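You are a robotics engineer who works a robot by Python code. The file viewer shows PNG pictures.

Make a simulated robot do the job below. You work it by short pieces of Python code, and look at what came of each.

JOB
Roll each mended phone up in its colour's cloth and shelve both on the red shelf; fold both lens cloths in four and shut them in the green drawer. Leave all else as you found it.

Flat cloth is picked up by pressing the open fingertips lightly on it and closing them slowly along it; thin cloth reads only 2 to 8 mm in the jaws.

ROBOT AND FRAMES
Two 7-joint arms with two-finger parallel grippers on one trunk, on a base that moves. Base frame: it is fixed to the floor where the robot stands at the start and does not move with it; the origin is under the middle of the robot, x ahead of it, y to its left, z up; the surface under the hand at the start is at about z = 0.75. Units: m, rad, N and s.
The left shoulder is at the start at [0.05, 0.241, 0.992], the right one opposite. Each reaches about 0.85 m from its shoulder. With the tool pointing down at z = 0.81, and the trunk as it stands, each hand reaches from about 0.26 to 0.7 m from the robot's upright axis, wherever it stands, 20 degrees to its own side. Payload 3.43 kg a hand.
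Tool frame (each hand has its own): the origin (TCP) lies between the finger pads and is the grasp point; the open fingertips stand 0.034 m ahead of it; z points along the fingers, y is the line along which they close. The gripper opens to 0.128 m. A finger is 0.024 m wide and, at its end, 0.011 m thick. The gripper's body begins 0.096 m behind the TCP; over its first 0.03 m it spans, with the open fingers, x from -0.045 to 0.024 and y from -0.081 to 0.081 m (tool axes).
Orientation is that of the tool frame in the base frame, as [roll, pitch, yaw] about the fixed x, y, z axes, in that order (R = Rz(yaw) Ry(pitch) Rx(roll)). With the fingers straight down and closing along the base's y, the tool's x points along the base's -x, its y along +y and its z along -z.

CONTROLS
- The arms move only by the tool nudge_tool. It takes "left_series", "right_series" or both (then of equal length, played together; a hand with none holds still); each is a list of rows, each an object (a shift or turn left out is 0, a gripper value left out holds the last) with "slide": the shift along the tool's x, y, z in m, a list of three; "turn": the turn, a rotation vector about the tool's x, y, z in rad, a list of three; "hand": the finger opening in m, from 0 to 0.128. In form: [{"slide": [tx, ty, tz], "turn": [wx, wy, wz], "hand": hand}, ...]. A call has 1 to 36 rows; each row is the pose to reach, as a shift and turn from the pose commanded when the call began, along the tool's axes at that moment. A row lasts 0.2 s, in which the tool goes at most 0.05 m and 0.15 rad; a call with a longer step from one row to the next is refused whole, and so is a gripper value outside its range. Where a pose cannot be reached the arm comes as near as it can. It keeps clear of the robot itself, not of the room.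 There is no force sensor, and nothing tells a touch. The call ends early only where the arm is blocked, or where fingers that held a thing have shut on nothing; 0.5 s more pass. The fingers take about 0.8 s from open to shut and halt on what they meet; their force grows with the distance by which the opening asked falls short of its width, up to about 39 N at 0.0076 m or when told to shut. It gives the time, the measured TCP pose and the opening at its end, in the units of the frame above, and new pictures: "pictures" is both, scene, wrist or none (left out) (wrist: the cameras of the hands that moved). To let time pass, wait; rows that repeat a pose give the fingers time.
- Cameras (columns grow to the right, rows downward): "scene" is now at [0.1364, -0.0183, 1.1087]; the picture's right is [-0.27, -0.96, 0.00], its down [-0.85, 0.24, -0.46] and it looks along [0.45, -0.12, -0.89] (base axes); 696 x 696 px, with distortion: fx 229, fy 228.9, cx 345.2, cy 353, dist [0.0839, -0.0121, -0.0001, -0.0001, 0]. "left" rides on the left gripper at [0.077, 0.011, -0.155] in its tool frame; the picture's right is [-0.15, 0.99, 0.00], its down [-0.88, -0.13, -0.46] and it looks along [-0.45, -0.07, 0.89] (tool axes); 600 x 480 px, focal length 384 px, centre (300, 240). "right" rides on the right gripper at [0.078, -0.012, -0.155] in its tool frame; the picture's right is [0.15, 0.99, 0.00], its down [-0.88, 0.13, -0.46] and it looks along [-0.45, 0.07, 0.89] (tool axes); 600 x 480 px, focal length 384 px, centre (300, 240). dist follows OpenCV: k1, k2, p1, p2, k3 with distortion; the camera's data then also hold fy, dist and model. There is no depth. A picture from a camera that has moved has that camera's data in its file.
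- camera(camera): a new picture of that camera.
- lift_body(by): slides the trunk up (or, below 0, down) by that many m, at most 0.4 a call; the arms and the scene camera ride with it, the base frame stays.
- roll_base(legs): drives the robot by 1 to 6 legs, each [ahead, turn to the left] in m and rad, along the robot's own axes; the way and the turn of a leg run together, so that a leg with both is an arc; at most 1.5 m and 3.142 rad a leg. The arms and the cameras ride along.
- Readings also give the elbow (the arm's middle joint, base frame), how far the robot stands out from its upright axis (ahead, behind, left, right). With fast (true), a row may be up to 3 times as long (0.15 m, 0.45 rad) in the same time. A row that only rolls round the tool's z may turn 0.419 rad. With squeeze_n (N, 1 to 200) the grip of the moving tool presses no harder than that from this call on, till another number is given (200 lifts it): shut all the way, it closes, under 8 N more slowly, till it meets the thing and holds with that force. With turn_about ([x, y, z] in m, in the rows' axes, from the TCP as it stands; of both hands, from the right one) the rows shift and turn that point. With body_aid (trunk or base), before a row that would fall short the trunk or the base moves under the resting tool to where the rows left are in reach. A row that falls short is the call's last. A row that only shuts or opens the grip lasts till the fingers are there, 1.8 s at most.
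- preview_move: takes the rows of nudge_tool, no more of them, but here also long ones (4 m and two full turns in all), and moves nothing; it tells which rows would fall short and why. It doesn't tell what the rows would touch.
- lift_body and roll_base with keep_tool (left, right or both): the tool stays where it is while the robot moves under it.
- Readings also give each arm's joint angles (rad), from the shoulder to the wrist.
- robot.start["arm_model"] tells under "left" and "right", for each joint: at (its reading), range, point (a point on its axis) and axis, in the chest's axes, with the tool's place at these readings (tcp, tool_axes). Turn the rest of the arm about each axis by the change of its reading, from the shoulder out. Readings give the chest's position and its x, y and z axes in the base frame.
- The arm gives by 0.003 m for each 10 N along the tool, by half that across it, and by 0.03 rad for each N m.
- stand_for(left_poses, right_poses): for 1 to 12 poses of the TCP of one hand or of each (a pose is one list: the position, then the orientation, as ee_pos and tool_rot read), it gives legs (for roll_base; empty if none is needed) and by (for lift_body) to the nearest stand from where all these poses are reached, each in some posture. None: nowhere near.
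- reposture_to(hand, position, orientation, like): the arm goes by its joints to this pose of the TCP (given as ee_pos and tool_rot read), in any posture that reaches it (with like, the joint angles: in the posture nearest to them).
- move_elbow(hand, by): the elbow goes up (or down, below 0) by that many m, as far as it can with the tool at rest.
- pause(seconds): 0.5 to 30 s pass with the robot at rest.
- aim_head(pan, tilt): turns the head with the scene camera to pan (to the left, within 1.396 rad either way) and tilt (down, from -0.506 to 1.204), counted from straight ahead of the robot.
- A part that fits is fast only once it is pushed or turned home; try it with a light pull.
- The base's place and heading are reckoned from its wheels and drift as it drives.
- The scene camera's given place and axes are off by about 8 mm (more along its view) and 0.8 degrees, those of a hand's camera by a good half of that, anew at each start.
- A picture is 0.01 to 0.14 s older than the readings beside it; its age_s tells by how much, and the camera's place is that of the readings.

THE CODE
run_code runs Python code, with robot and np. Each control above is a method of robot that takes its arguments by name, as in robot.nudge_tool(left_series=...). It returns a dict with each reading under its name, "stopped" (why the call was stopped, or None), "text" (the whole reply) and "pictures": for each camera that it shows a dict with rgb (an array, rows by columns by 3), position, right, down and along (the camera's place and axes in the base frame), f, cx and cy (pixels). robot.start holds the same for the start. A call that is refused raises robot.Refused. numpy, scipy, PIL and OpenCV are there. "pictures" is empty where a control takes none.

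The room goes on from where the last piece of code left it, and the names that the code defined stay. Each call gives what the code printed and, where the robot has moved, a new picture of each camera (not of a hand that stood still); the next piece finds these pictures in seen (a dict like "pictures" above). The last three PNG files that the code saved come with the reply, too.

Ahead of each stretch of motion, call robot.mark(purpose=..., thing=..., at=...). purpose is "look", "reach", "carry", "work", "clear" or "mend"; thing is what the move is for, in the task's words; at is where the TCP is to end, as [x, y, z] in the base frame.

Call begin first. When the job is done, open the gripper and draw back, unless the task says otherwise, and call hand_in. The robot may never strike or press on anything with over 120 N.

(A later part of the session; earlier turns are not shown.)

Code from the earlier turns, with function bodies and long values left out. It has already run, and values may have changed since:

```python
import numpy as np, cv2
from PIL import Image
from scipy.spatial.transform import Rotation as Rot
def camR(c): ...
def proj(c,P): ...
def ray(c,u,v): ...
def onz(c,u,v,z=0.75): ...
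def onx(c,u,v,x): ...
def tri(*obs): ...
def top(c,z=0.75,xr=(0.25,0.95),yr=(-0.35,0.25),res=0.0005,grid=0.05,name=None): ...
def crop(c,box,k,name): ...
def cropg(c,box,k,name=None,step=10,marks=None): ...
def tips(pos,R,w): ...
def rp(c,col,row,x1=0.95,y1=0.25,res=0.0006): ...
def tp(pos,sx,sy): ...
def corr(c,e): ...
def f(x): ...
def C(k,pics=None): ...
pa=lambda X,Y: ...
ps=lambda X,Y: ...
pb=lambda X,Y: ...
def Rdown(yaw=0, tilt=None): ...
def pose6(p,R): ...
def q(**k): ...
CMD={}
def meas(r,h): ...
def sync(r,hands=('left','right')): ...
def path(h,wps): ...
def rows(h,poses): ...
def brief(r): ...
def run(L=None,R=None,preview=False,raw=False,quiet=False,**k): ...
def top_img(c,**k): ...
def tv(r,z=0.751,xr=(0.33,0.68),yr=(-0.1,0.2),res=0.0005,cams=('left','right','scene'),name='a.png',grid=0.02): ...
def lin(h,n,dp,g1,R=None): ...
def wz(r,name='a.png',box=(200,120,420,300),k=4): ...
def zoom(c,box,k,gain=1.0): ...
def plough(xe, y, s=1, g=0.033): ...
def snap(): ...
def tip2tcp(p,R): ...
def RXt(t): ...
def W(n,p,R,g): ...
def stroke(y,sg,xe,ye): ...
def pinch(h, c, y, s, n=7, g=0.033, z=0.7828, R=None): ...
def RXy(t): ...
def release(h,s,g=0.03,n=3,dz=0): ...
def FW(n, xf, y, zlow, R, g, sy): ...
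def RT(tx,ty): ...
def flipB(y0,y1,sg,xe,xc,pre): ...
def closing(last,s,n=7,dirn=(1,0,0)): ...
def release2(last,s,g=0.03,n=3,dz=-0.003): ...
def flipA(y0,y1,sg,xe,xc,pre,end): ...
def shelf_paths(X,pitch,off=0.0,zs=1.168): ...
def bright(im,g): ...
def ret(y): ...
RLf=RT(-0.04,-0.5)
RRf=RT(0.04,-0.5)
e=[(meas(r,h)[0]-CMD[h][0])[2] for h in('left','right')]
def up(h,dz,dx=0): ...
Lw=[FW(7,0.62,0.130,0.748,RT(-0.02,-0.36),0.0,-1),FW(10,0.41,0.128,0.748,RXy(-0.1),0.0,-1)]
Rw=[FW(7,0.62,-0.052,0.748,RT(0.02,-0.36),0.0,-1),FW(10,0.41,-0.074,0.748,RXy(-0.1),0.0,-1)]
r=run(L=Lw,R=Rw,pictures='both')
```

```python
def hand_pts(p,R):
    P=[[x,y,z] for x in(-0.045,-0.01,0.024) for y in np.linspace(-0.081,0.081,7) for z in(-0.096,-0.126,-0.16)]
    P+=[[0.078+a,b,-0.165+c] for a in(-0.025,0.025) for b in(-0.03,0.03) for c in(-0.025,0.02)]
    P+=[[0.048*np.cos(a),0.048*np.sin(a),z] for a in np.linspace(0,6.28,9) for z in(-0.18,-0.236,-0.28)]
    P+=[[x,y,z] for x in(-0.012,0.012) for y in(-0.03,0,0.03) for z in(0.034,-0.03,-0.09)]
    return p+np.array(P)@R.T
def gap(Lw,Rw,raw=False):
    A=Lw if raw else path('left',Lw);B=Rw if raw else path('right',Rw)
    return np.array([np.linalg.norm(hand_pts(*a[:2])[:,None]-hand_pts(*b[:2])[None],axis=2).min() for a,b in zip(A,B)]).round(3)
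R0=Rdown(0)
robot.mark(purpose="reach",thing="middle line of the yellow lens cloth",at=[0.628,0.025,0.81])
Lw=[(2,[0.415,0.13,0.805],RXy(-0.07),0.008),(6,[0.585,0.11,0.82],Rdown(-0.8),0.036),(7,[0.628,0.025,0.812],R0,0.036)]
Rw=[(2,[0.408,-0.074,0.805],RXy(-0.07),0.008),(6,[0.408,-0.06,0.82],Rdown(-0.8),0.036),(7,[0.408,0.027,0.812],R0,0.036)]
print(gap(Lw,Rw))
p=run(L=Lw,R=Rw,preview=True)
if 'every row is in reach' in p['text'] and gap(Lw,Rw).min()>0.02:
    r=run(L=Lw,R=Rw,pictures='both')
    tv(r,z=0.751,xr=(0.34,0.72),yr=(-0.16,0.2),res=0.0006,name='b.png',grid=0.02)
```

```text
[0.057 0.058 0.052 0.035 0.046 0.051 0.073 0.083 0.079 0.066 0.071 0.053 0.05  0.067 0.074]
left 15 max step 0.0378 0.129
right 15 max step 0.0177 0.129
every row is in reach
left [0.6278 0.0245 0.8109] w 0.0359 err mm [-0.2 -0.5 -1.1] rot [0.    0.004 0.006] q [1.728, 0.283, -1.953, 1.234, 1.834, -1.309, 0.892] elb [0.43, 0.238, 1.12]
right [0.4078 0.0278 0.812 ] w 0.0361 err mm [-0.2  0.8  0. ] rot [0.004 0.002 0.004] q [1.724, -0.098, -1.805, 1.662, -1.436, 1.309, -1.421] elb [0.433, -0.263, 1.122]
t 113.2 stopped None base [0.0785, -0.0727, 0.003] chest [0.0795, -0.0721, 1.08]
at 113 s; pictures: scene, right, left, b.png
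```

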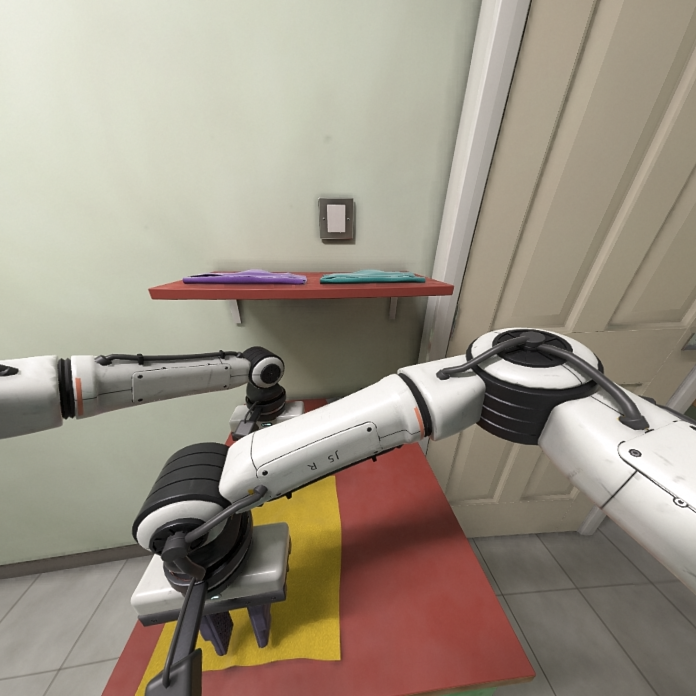

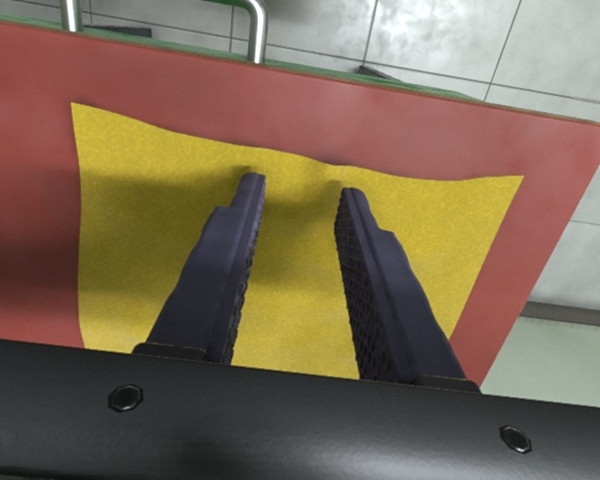

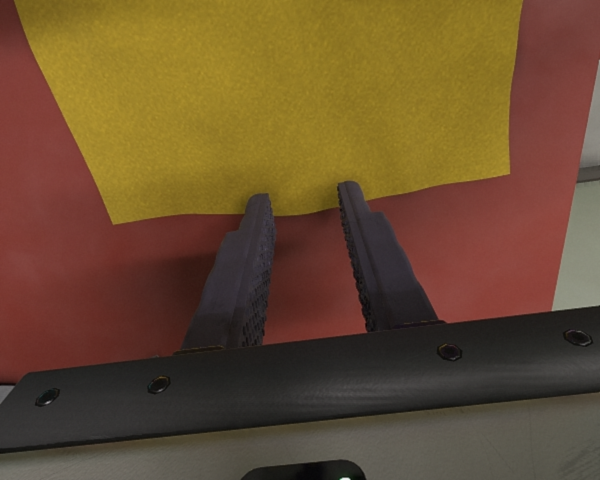

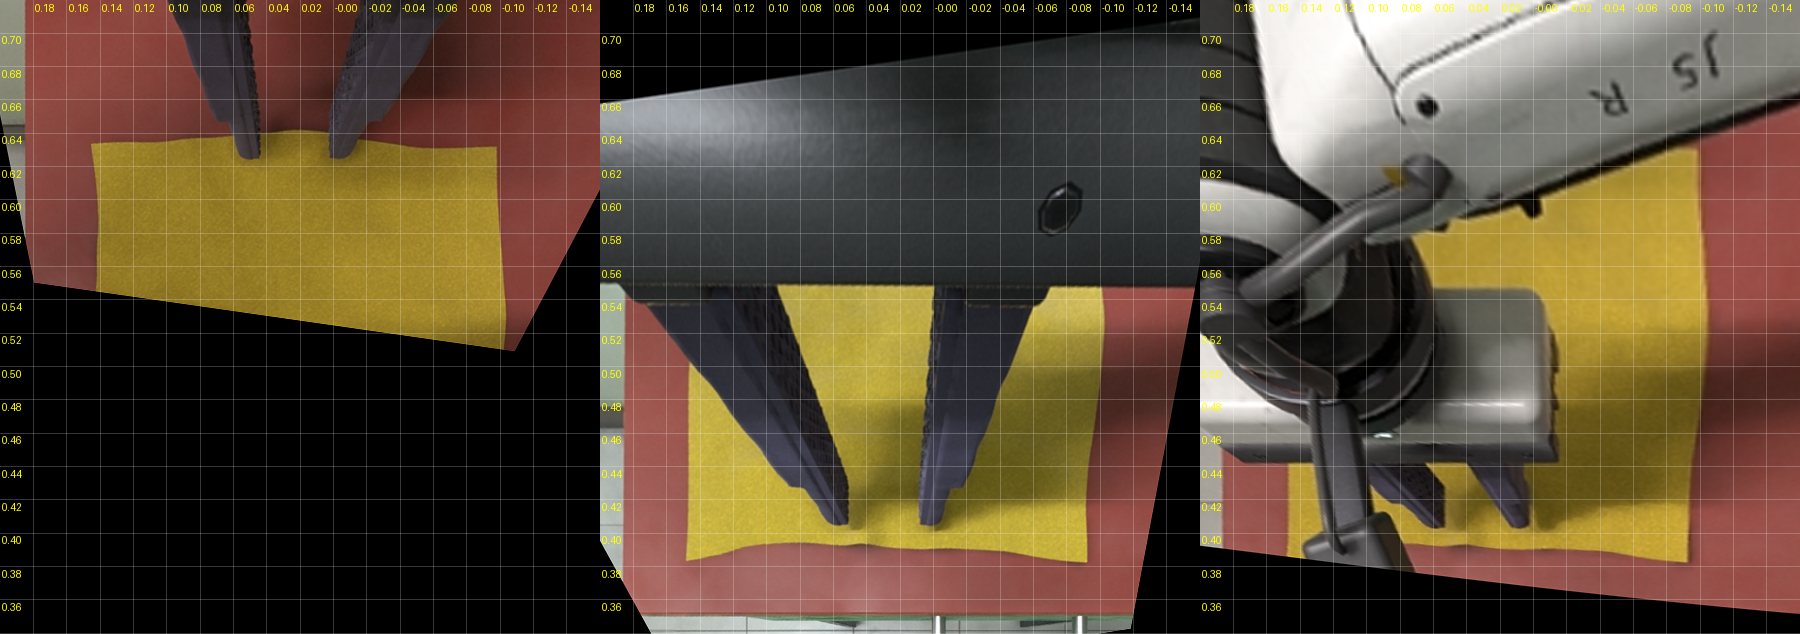

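```python
robot.mark(purpose="work",thing="fold the yellow lens cloth in half",at=[0.605,0.11,0.90])
a_=path('left',[(4,[0.626,0.0235,0.7828],R0,0.036)]);b_=path('right',[(4,[0.406,0.027,0.7828],R0,0.036)])
r=run(L=a_+closing(a_[-1],0),R=b_+closing(b_[-1],0),raw=True,pictures='both')
wz(r,box=(180,100,440,300),k=3)
assert r['left_grip_width']>0.001 and r['right_grip_width']>0.001
Lw=[W(4,[0.612,0.04,0.795],Rdown(0,[0,-0.06,0]),0.0),W(7,[0.604,0.112,0.868],Rdown(0,[0,-0.1,0]),0.0)]
Rw=[W(4,[0.391,0.042,0.795],R0,0.0),W(7,[0.382,0.112,0.868],R0,0.0)]
print(gap(Lw,Rw))
p=run(L=Lw,R=Rw,preview=True)
```

```text
left [0.6261 0.0229 0.7852] w 0.0018 err mm [ 0.1 -0.6  1.9] rot [-0.    -0.005 -0.   ] q [1.679, 0.278, -1.96, 1.234, 1.794, -1.269, 0.902] elb [0.432, 0.236, 1.105]
right [0.4052 0.0276 0.785 ] w 0.0018 err mm [-0.8  0.6  1.7] rot [ 0.006 -0.002  0.002] q [1.679, -0.11, -1.852, 1.66, -1.487, 1.265, -1.401] elb [0.434, -0.26, 1.108]
t 117.7 stopped None base [0.0785, -0.0727, 0.003] chest [0.0789, -0.072, 1.08]
[0.071 0.069 0.066 0.063 0.062 0.062 0.06  0.059 0.058 0.057 0.055]
left 11 max step 0.0169 0.015
right 11 max step 0.0167 0.0
right hand would fall short: row 10, 11 (row 10: the arm would meet the robot's body; short by 0.004 m and 0.0 rad; no clear posture reaches the last pose from here; it does with the tool turned by [0.192, 0.192, 0.0] rad about the base axes; with body_aid the robot looks for a place from which the rows are in reach)
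at 118 s; pictures: scene, right, left, a.png
```

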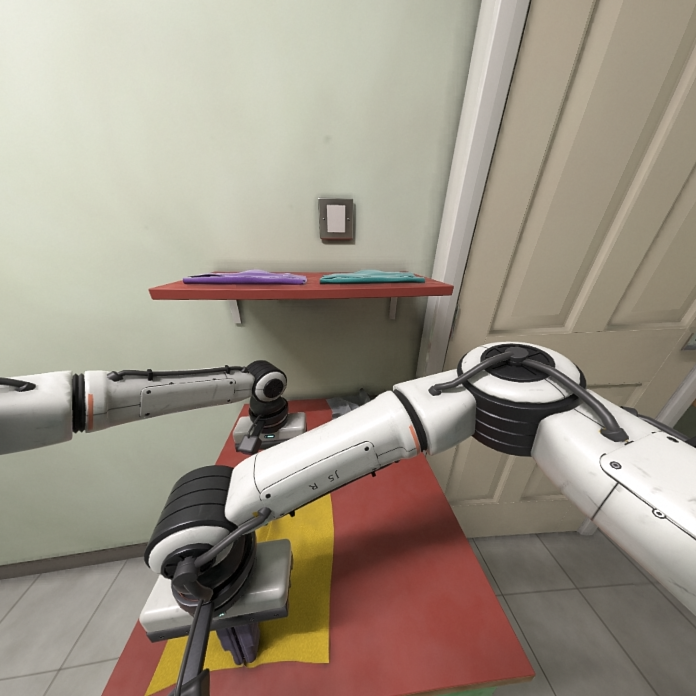

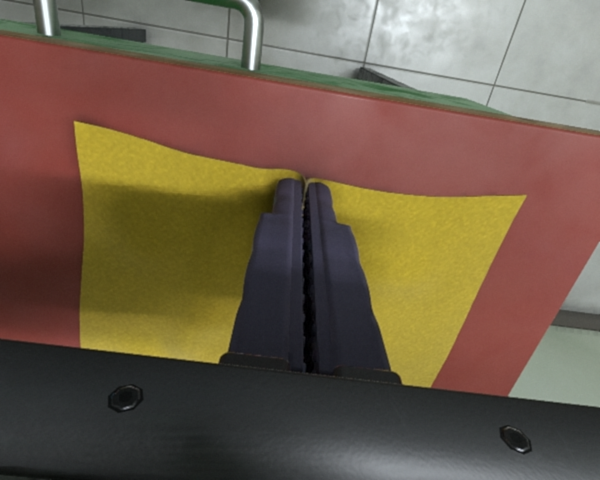

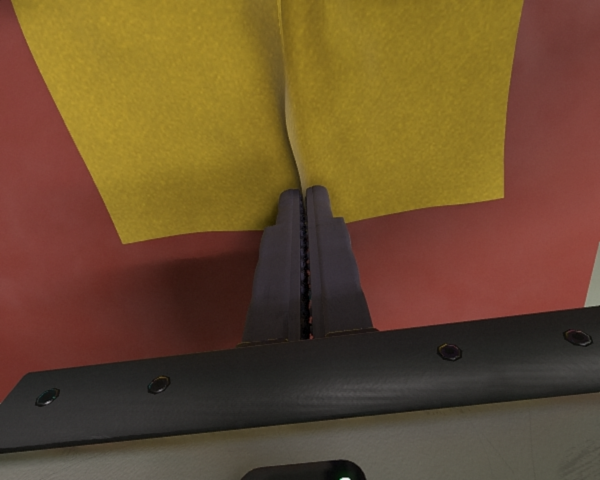

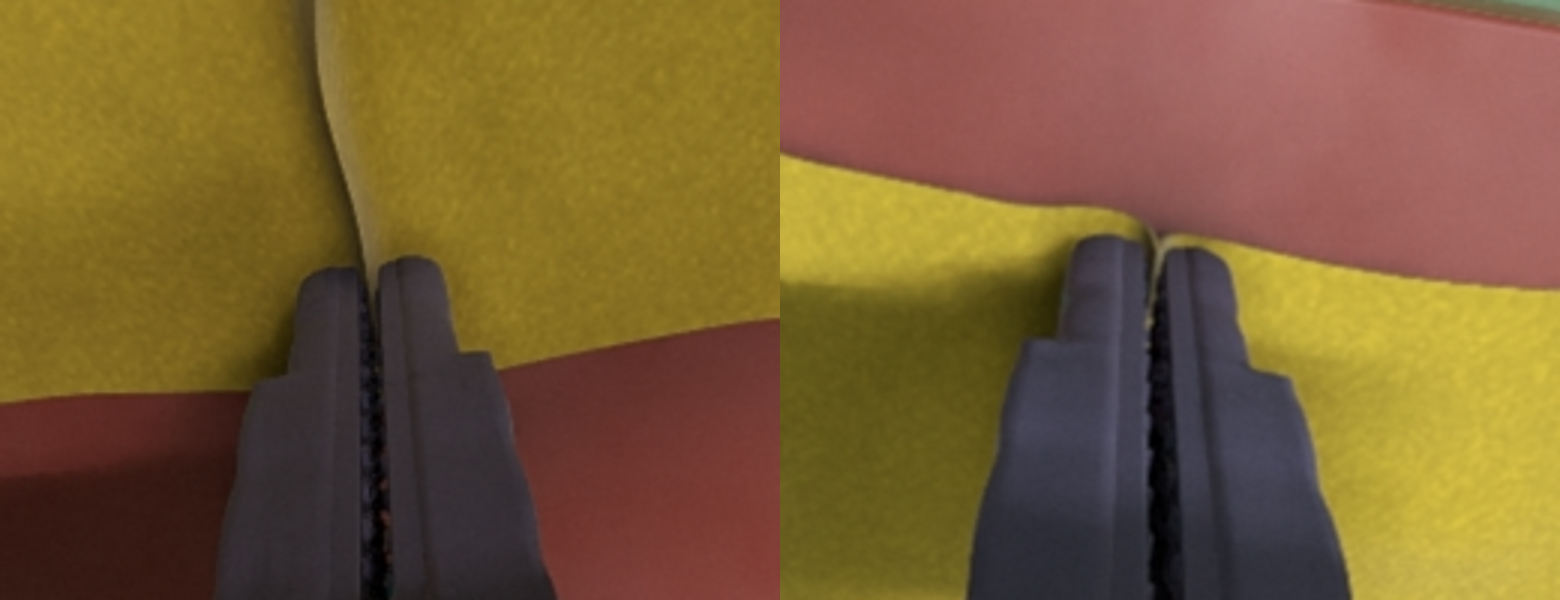

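```python
def R0t(tx,ty=0): return Rot.from_rotvec([tx,0,0]).as_matrix()@Rdown(0,[0,ty,0])
up_L=[W(4,[0.614,0.04,0.795],R0t(0.06,-0.06),0.0),W(7,[0.608,0.108,0.868],R0t(0.2,-0.12),0.0)]
up_R=[W(4,[0.393,0.042,0.795],R0t(0.06),0.0),W(7,[0.386,0.108,0.868],R0t(0.2),0.0)]
lay=[(3,0.085,0.848,0.22),(3,0.048,0.815,0.26),(3,0.008,0.782,0.31),(4,-0.022,0.761,0.35)]
lay_L=[W(n,[0.608,y,z],R0t(t,-0.12*(z-0.761)/0.107),0.0) for n,y,z,t in lay]
lay_R=[W(n,[0.386,y,z],R0t(t),0.0) for n,y,z,t in lay]
print(gap(up_L+lay_L,up_R+lay_R))
p=run(L=up_L+lay_L,R=up_R+lay_R,preview=True)
if 'every row is in reach' in p['text']:
    r=run(L=up_L,R=up_R,pictures='both')
```

```text
[0.071 0.069 0.066 0.063 0.062 0.06  0.058 0.056 0.054 0.052 0.051 0.052 0.054 0.056 0.059 0.062 0.065 0.067 0.069 0.072 0.073 0.074 0.075 0.076]
left 24 max step 0.0191 0.022
right 24 max step 0.0191 0.02
every row is in reach
left [0.6033 0.1015 0.9002] w 0.0018 err mm [-0.6  0.2 -0.9] rot [ 0.003 -0.001  0.002] q [1.991, 0.449, -2.014, 1.555, 1.747, -1.447, 1.004] elb [0.395, 0.287, 1.19]
right [0.3857 0.1014 0.9006] w 0.0018 err mm [-0.3  0.2 -0.7] rot [ 0.001 -0.004  0.002] q [1.806, -0.162, -1.6, 1.616, -1.384, 1.299, -1.37] elb [0.424, -0.243, 1.15]
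t 120.4 stopped None base [0.0785, -0.0727, 0.003] chest [0.0795, -0.072, 1.0803]
at 120 s; pictures: scene, right, left
```

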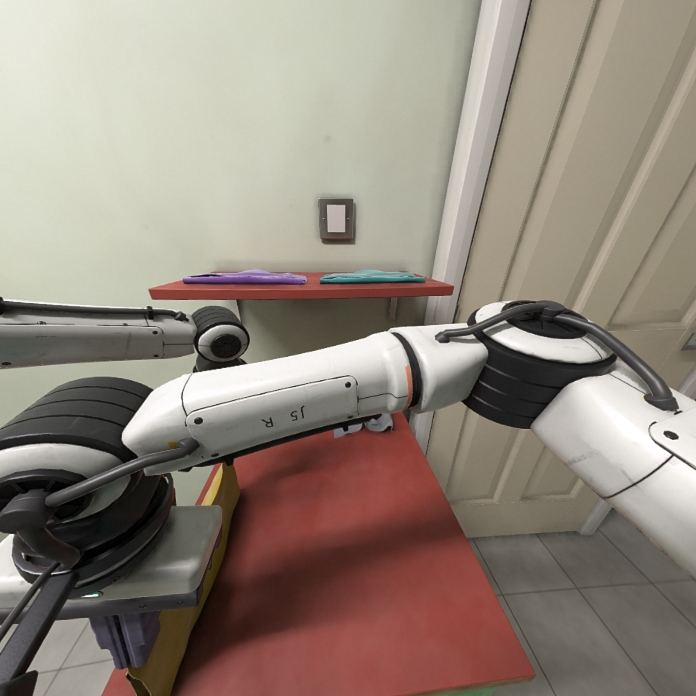

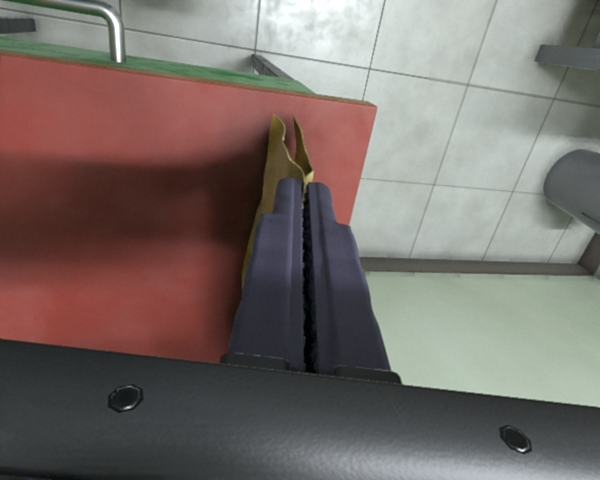

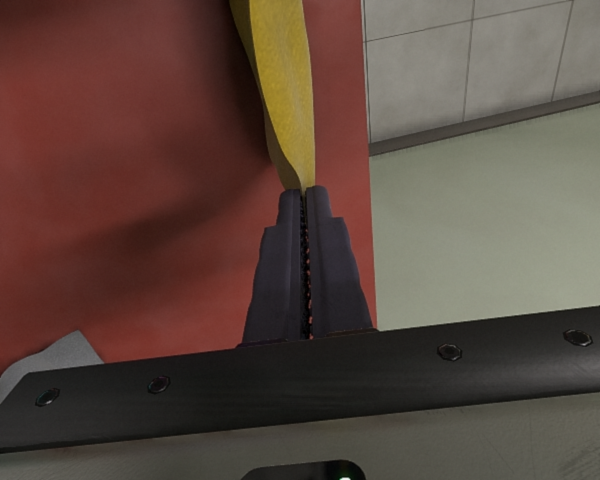

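```python
r=run(L=lay_L,R=lay_R,pictures='both')
tv(r,z=0.752,xr=(0.34,0.66),yr=(-0.10,0.2),res=0.0005,name='b.png',grid=0.02)
```

```text
left [ 0.6076 -0.0333  0.7916] w 0.0018 err mm [-0.4  0.4 -1.3] rot [-0.002  0.    -0.   ] q [1.679, -0.119, -2.051, 0.96, 1.77, -1.534, 1.021] elb [0.434, 0.115, 1.104]
right [ 0.3857 -0.0335  0.7924] w 0.0018 err mm [-0.3  0.2 -0.5] rot [0.003 0.003 0.002] q [1.628, 0.354, -1.859, 2.128, -1.749, 0.97, -1.33] elb [0.427, -0.402, 1.092]
t 125.1 stopped None base [0.0785, -0.0727, 0.003] chest [0.0795, -0.072, 1.0801]
at 125 s; pictures: scene, right, left, b.png
```

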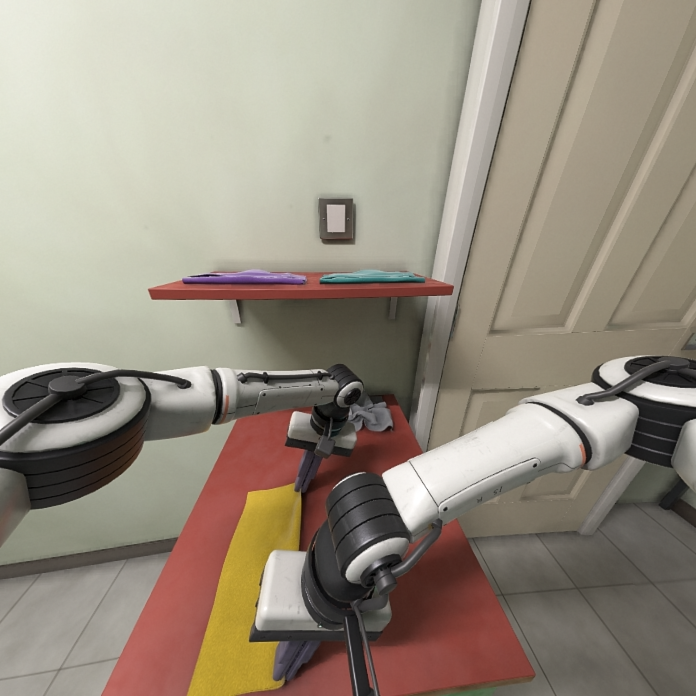

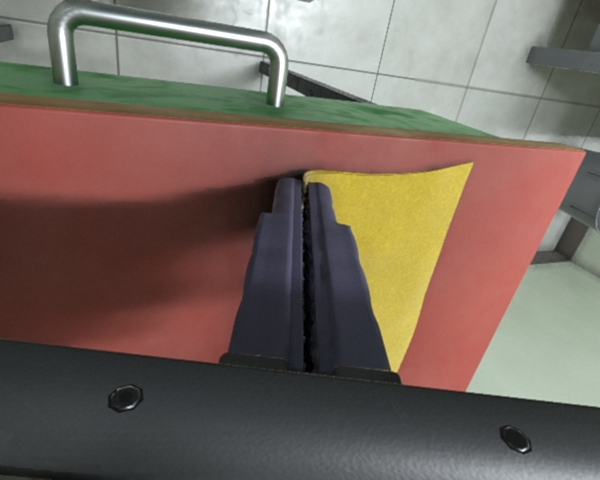

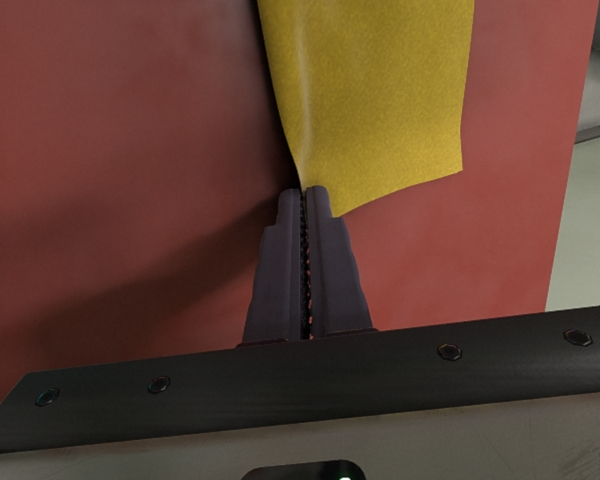

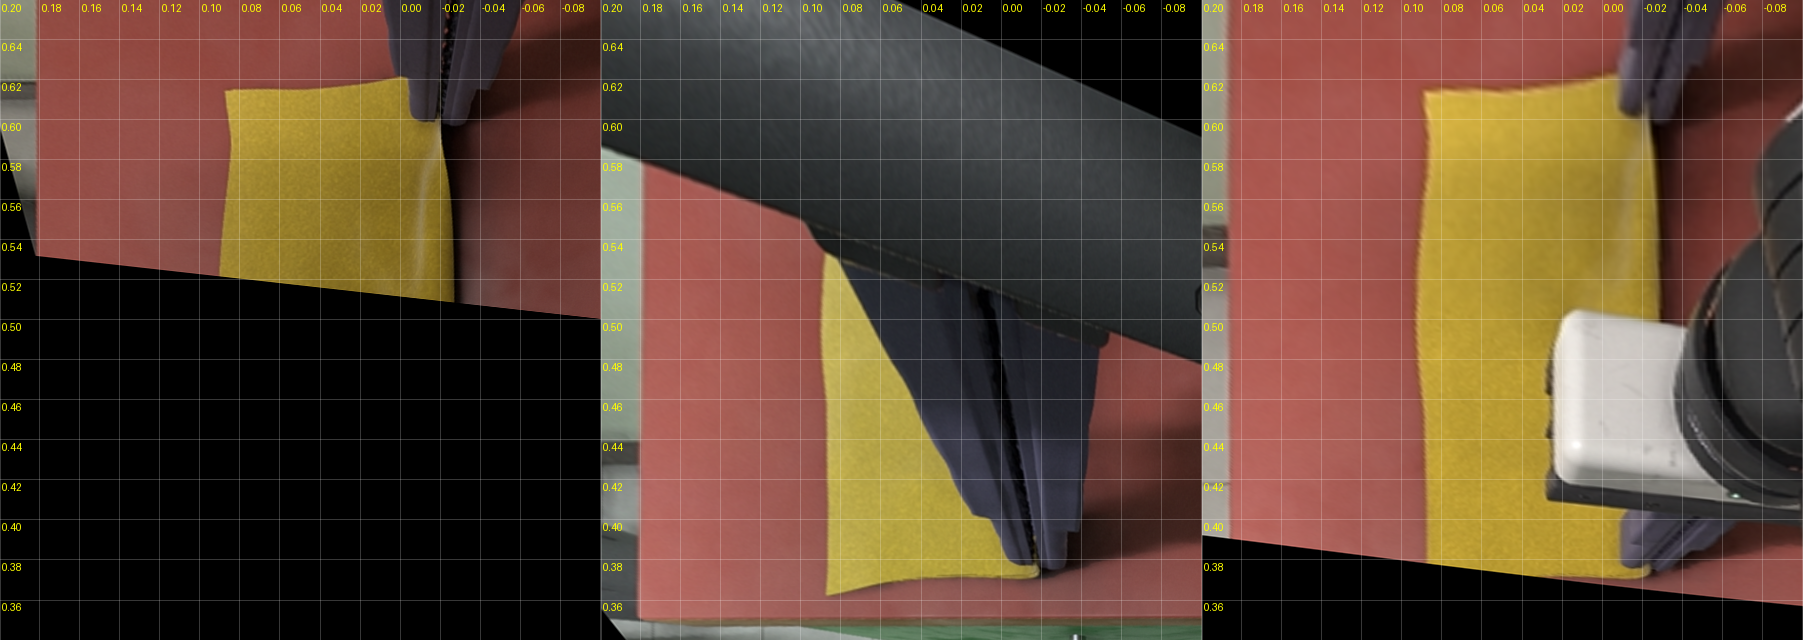

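```python
robot.mark(purpose="reach",thing="grey lens cloth",at=[0.73,-0.122,0.815])
Lw=[W(2,[0.608,-0.026,0.7655],R0t(0.35),0.026),W(3,[0.608,-0.055,0.775],R0t(0.3),0.03),W(7,[0.70,-0.085,0.80],R0t(0.0,-0.35),0.0),W(4,[0.745,-0.112,0.79],R0t(-0.1,-0.55),0.0)]
Rw=[W(2,[0.386,-0.026,0.7655],R0t(0.35),0.026),W(3,[0.39,-0.06,0.775],R0t(0.3),0.03),W(7,[0.56,-0.26,0.80],R0t(0.15,-0.25),0.0),W(4,[0.69,-0.27,0.80],R0t(0.1,-0.5),0.0)]
print(gap(Lw,Rw))
p=run(L=Lw,R=Rw,preview=True)
```

```text
[0.076 0.076 0.075 0.074 0.072 0.06  0.051 0.04  0.027 0.049 0.069 0.059 0.047 0.038 0.033 0.022]
left 16 max step 0.0159 0.066
right 16 max step 0.0462 0.064
every row is in reach
at 125 s; pictures: scene
```

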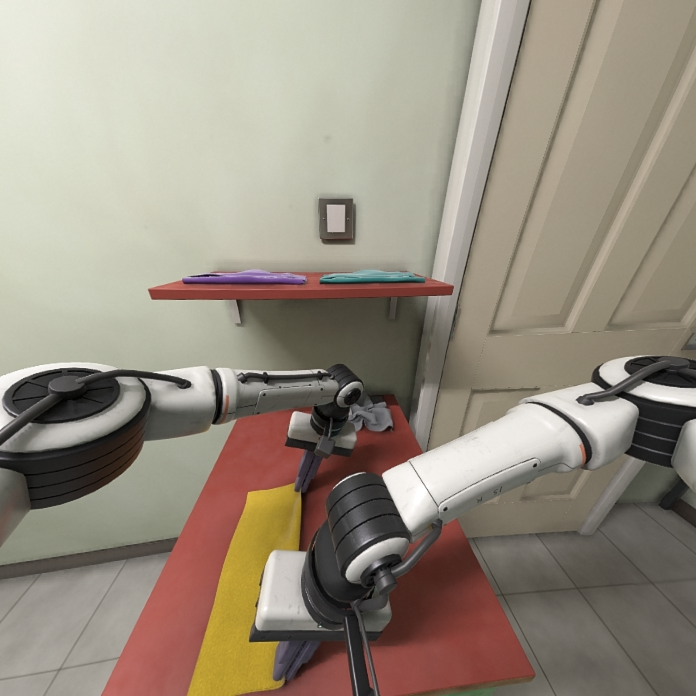

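```python
Rw=[W(2,[0.386,-0.026,0.7655],R0t(0.35),0.026),W(3,[0.387,-0.07,0.775],R0t(0.3),0.03),W(4,[0.43,-0.22,0.79],R0t(0.2,-0.12),0.015),W(4,[0.58,-0.28,0.80],R0t(0.15,-0.33),0.0),W(4,[0.70,-0.28,0.80],R0t(0.1,-0.5),0.0)]
Lw=[W(2,[0.608,-0.026,0.7655],R0t(0.35),0.026),W(3,[0.608,-0.055,0.775],R0t(0.3),0.03),W(8,[0.70,-0.085,0.80],R0t(0.0,-0.35),0.0),W(4,[0.75,-0.115,0.785],R0t(-0.1,-0.55),0.0)]
print(gap(Lw,Rw))
p=run(L=Lw,R=Rw,preview=True)
if 'every row is in reach' in p['text'] and gap(Lw,Rw).min()>0.02:
    r=run(L=Lw,R=Rw,pictures='both')
    tv(r,z=0.752,xr=(0.68,0.94),yr=(-0.33,-0.05),res=0.0004,name='b.png',grid=0.02,cams=('left','right'))
    tv(r,z=0.752,xr=(0.34,0.66),yr=(-0.10,0.2),res=0.0005,name='c.png',grid=0.02,cams=('scene',))
```

```text
[0.076 0.076 0.075 0.075 0.072 0.068 0.063 0.059 0.066 0.076 0.087 0.08  0.068 0.056 0.047 0.04  0.03 ]
left 17 max step 0.0154 0.057
right 17 max step 0.0448 0.054
every row is in reach
left [ 0.7323 -0.1124  0.8128] w 0.0 err mm [ 0.1 -0.3 -1. ] rot [0.003 0.002 0.   ] q [1.693, -0.056, -2.058, 1.026, 1.431, -0.897, 1.272] elb [0.437, 0.134, 1.108]
right [ 0.6836 -0.2827  0.8291] w 0.0 err mm [-0.1  0.3 -0.6] rot [ 0.003  0.003 -0.002] q [1.744, 0.749, -1.951, 1.648, -1.848, 0.93, -2.077] elb [0.3671, -0.51, 1.113]
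t 129.0 stopped None base [0.0785, -0.0727, 0.003] chest [0.0794, -0.072, 1.0797]
at 129 s; pictures: scene, right, left, b.png, c.png
```

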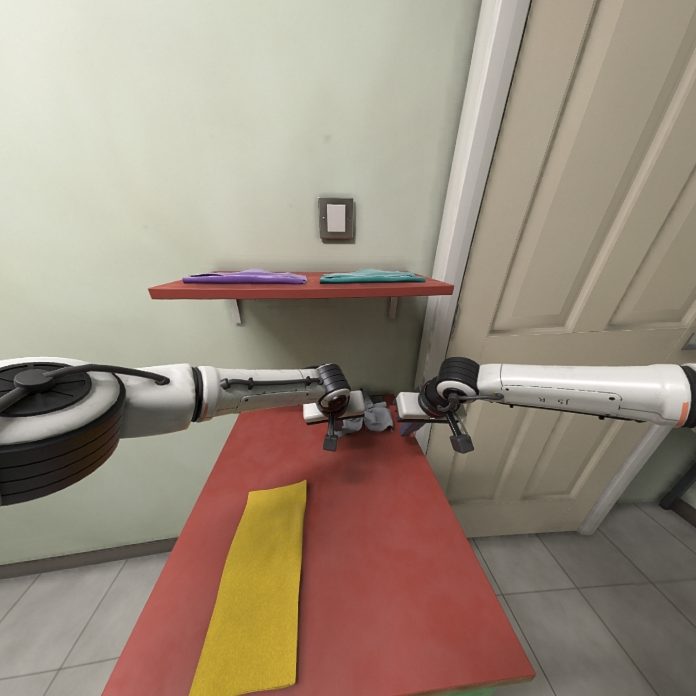

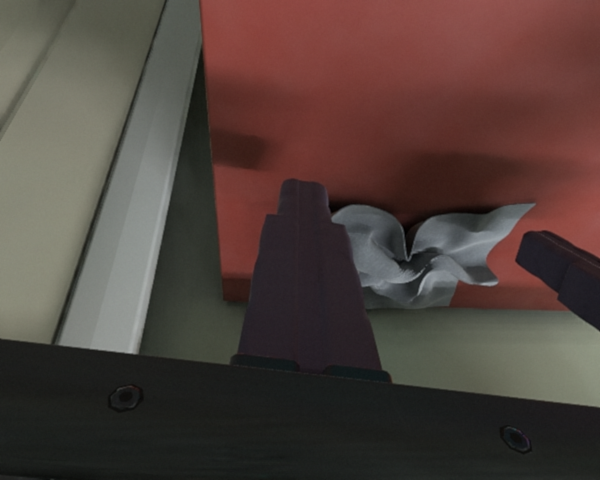

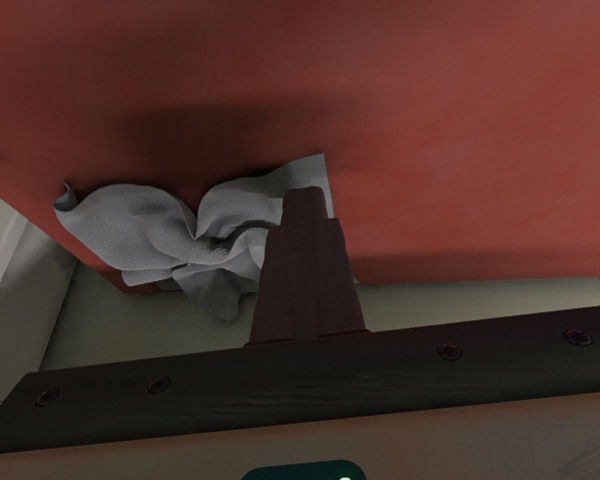

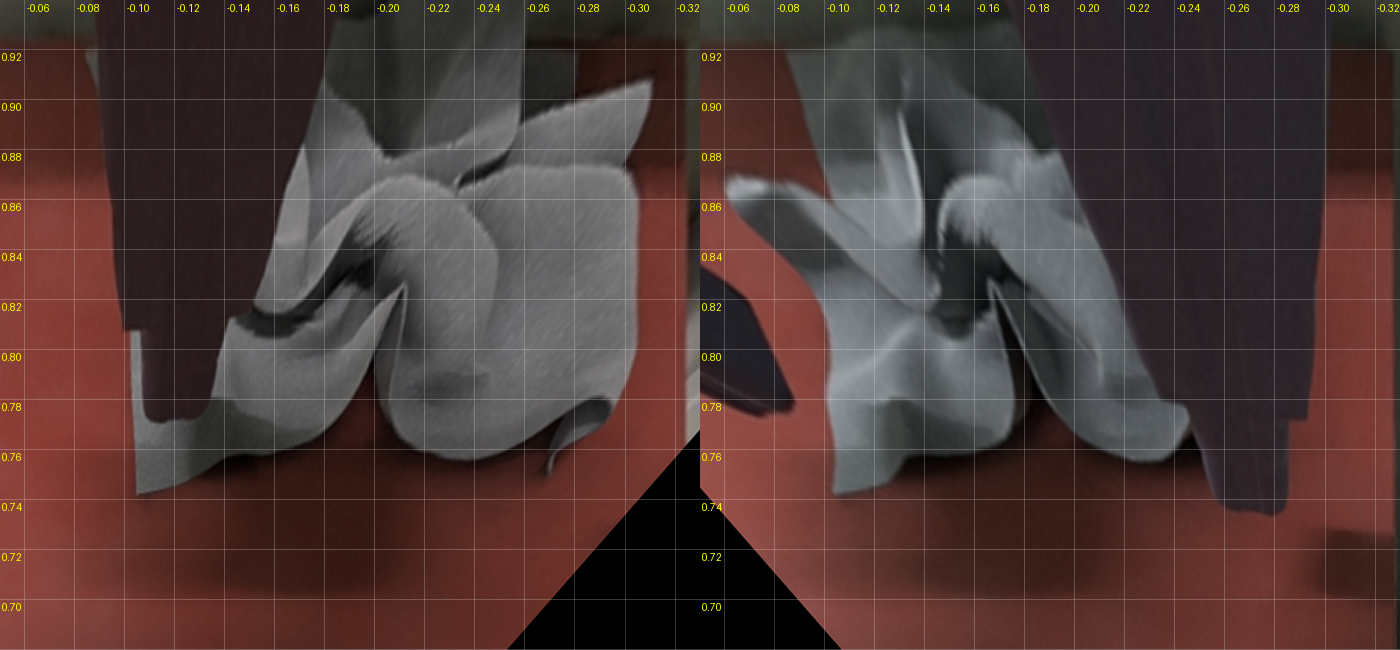

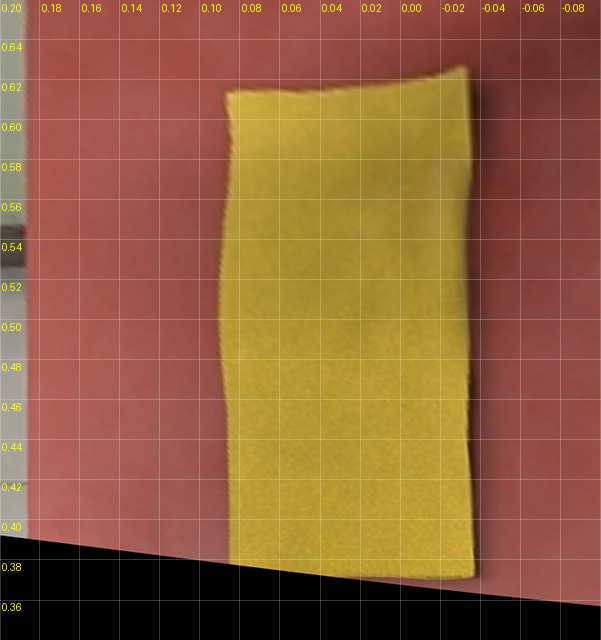

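```python
def PW(n,x,y,zlow,R,g=0.0):
    # (x,y): middle of the end edge on the tool's +x side; zlow: lowest point of the fingertips
    e=R@np.array([0.012,0,0.034])
    low=min((R@np.array([sx*0.012,sy*(g/2+0.011),0.034]))[2] for sx in(-1,1) for sy in(-1,1))
    return (n,np.array([x-e[0],y-e[1],zlow-low]),R,g)
robot.mark(purpose="work",thing="spread the grey lens cloth",at=[0.73,-0.005,0.785])
RLg=R0t(-0.05,-0.55)
Lw=[PW(4,0.756,-0.119,0.7482,RLg),PW(1,0.756,-0.119,0.7482,RLg),PW(9,0.745,-0.005,0.7482,R0t(0,-0.5))]
Rw=[W(5,[0.70,-0.29,0.80],R0t(0.1,-0.5),0.0),W(9,[0.705,-0.27,0.80],R0t(0.05,-0.5),0.0)]
print(gap(Lw,Rw))
r=run(L=Lw,R=Rw,pictures='both')
tv(r,z=0.752,xr=(0.68,0.96),yr=(-0.33,0.06),res=0.0006,name='b.png',grid=0.02)
```

```text
[0.033 0.031 0.032 0.032 0.033 0.033 0.035 0.039 0.046 0.055 0.066 0.079 0.093 0.11 ]
left [ 0.7398 -0.0058  0.7866] w 0.0 err mm [ 0.6 -0.8  2.8] rot [-0.005 -0.004  0.001] q [1.695, 0.148, -2.119, 1.148, 1.421, -0.88, 1.164] elb [0.437, 0.198, 1.109]
right [ 0.6882 -0.2718  0.8292] w 0.0 err mm [-0.5 -0.3 -0.6] rot [ 0.007  0.    -0.003] q [1.758, 0.682, -1.979, 1.621, -1.866, 0.953, -2.042] elb [0.379, -0.494, 1.12]
t 132.5 stopped None base [0.0784, -0.0727, 0.003] chest [0.0789, -0.072, 1.0811]
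at 133 s; pictures: scene, right, left, b.png
```

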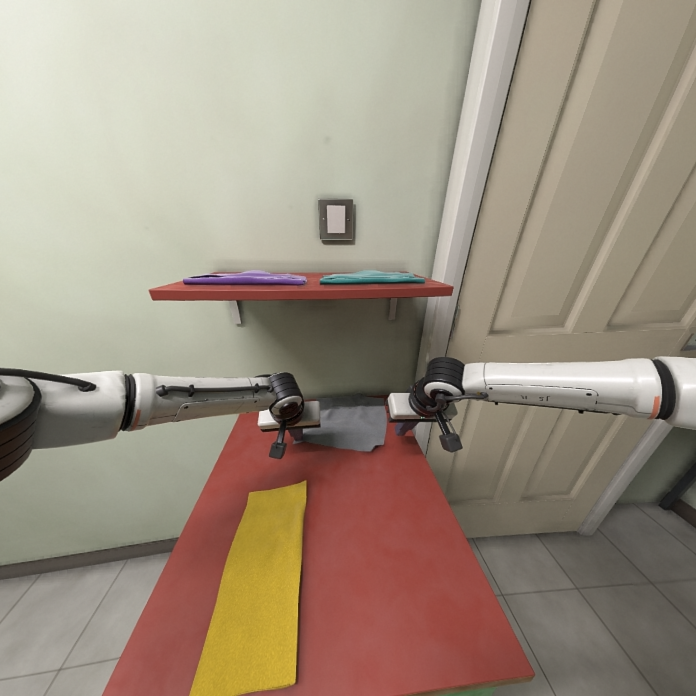

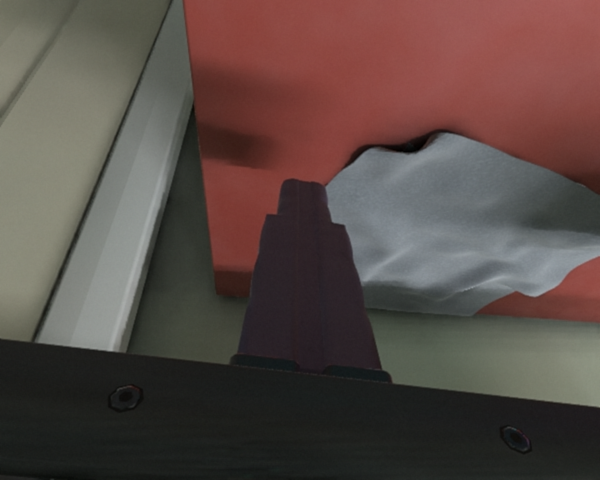

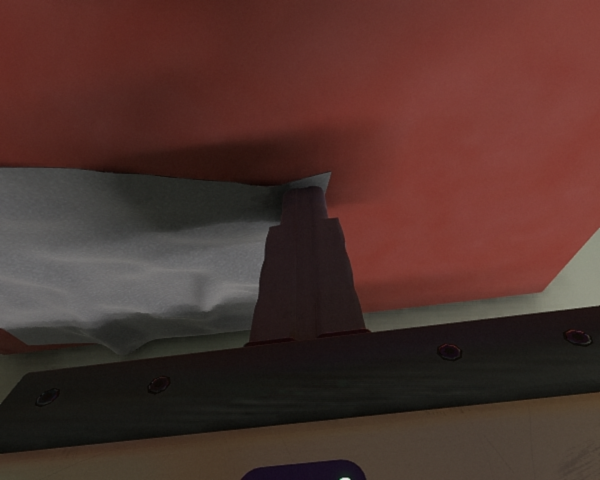

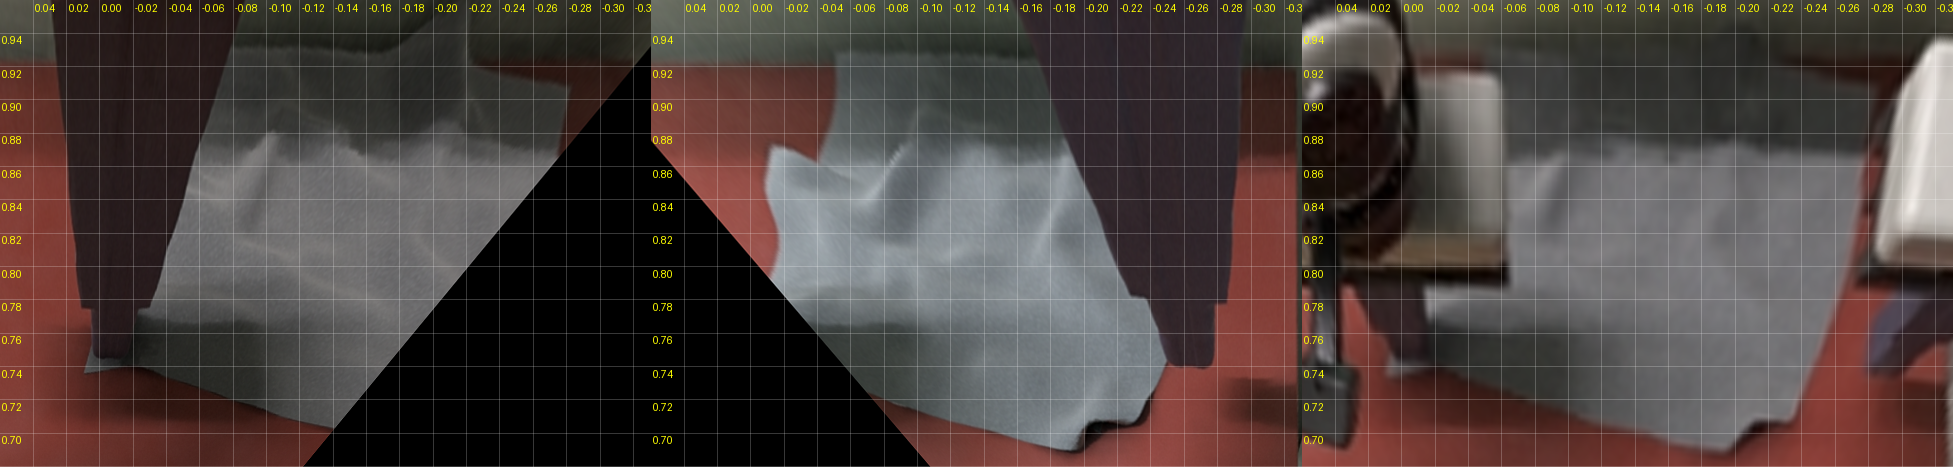

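```python
Image.fromarray(np.hstack([zoom(seen['right'],(310,110,490,230),5,1.7),zoom(seen['scene'],(340,415,400,455),15,1.5)])).save('a.png')
tv(None,z=0.752,xr=(0.66,0.78),yr=(-0.28,-0.14),res=0.0002,name='b.png',grid=0.01,cams=('right','scene'))
```

```text
at 133 s; pictures: a.png, b.png
```

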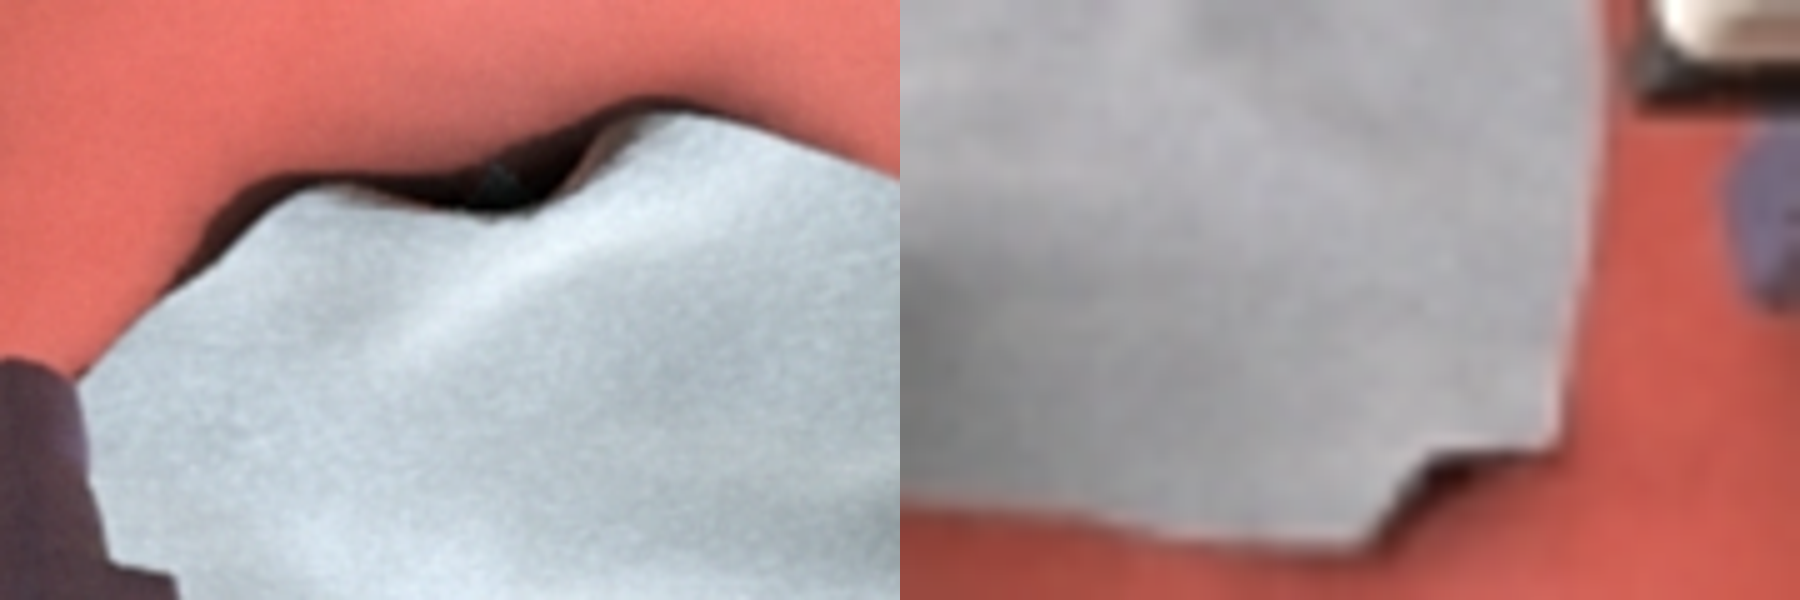

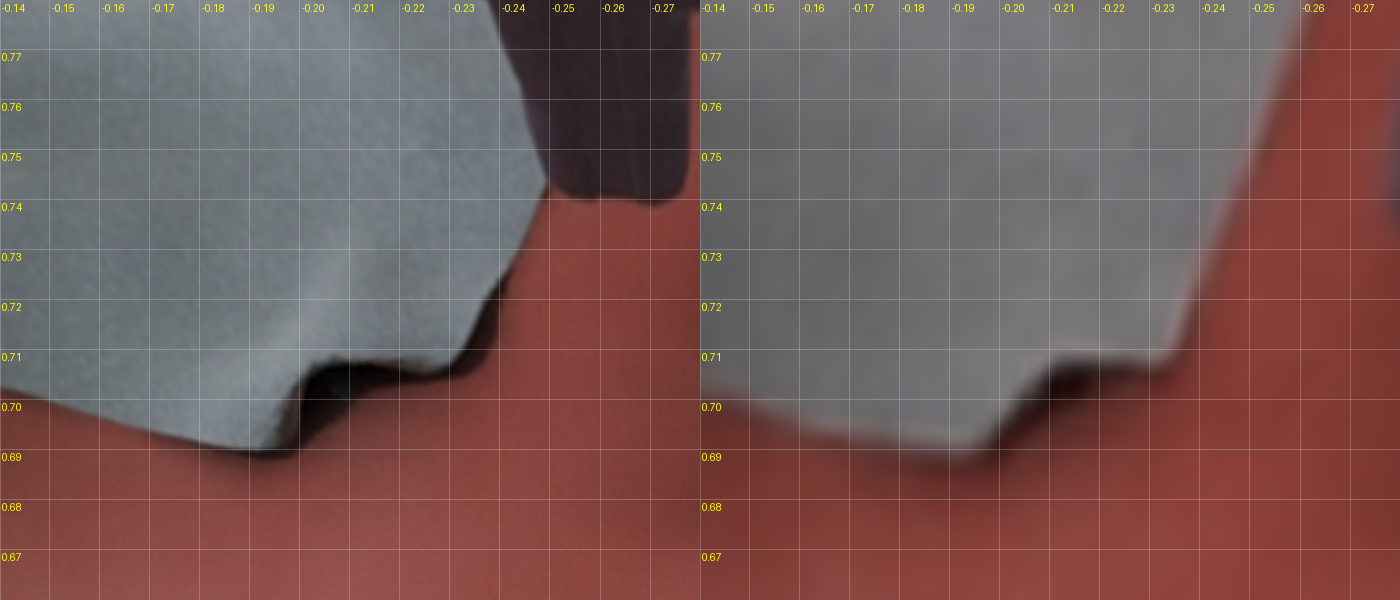

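```python
robot.mark(purpose="work",thing="spread the grey lens cloth",at=[0.745,0.085,0.785])
Lw=[PW(8,0.755,0.085,0.7482,R0t(0,-0.5))]
Rw=[W(8,[0.675,-0.2,0.795],R0t(0.0,-0.42),0.0)]
r=run(L=Lw,R=Rw,pictures='both')
tv(r,z=0.752,xr=(0.64,0.96),yr=(-0.28,0.14),res=0.0006,name='b.png',grid=0.02,cams=('right','scene'))
```

```text
left [0.7501 0.0841 0.7866] w 0.0 err mm [ 0.9 -0.9  2.8] rot [-0.005 -0.004  0.001] q [1.717, 0.356, -2.142, 1.23, 1.429, -0.815, 1.033] elb [0.424, 0.261, 1.112]
right [ 0.6612 -0.1997  0.8252] w 0.0 err mm [ 0.1  0.3 -0.8] rot [ 0.003 -0.004 -0.004] q [1.758, 0.49, -1.953, 1.613, -1.827, 1.096, -1.911] elb [0.408, -0.443, 1.125]
t 135.3 stopped None base [0.0785, -0.0727, 0.003] chest [0.079, -0.0722, 1.0797]
at 135 s; pictures: scene, right, left, b.png
```

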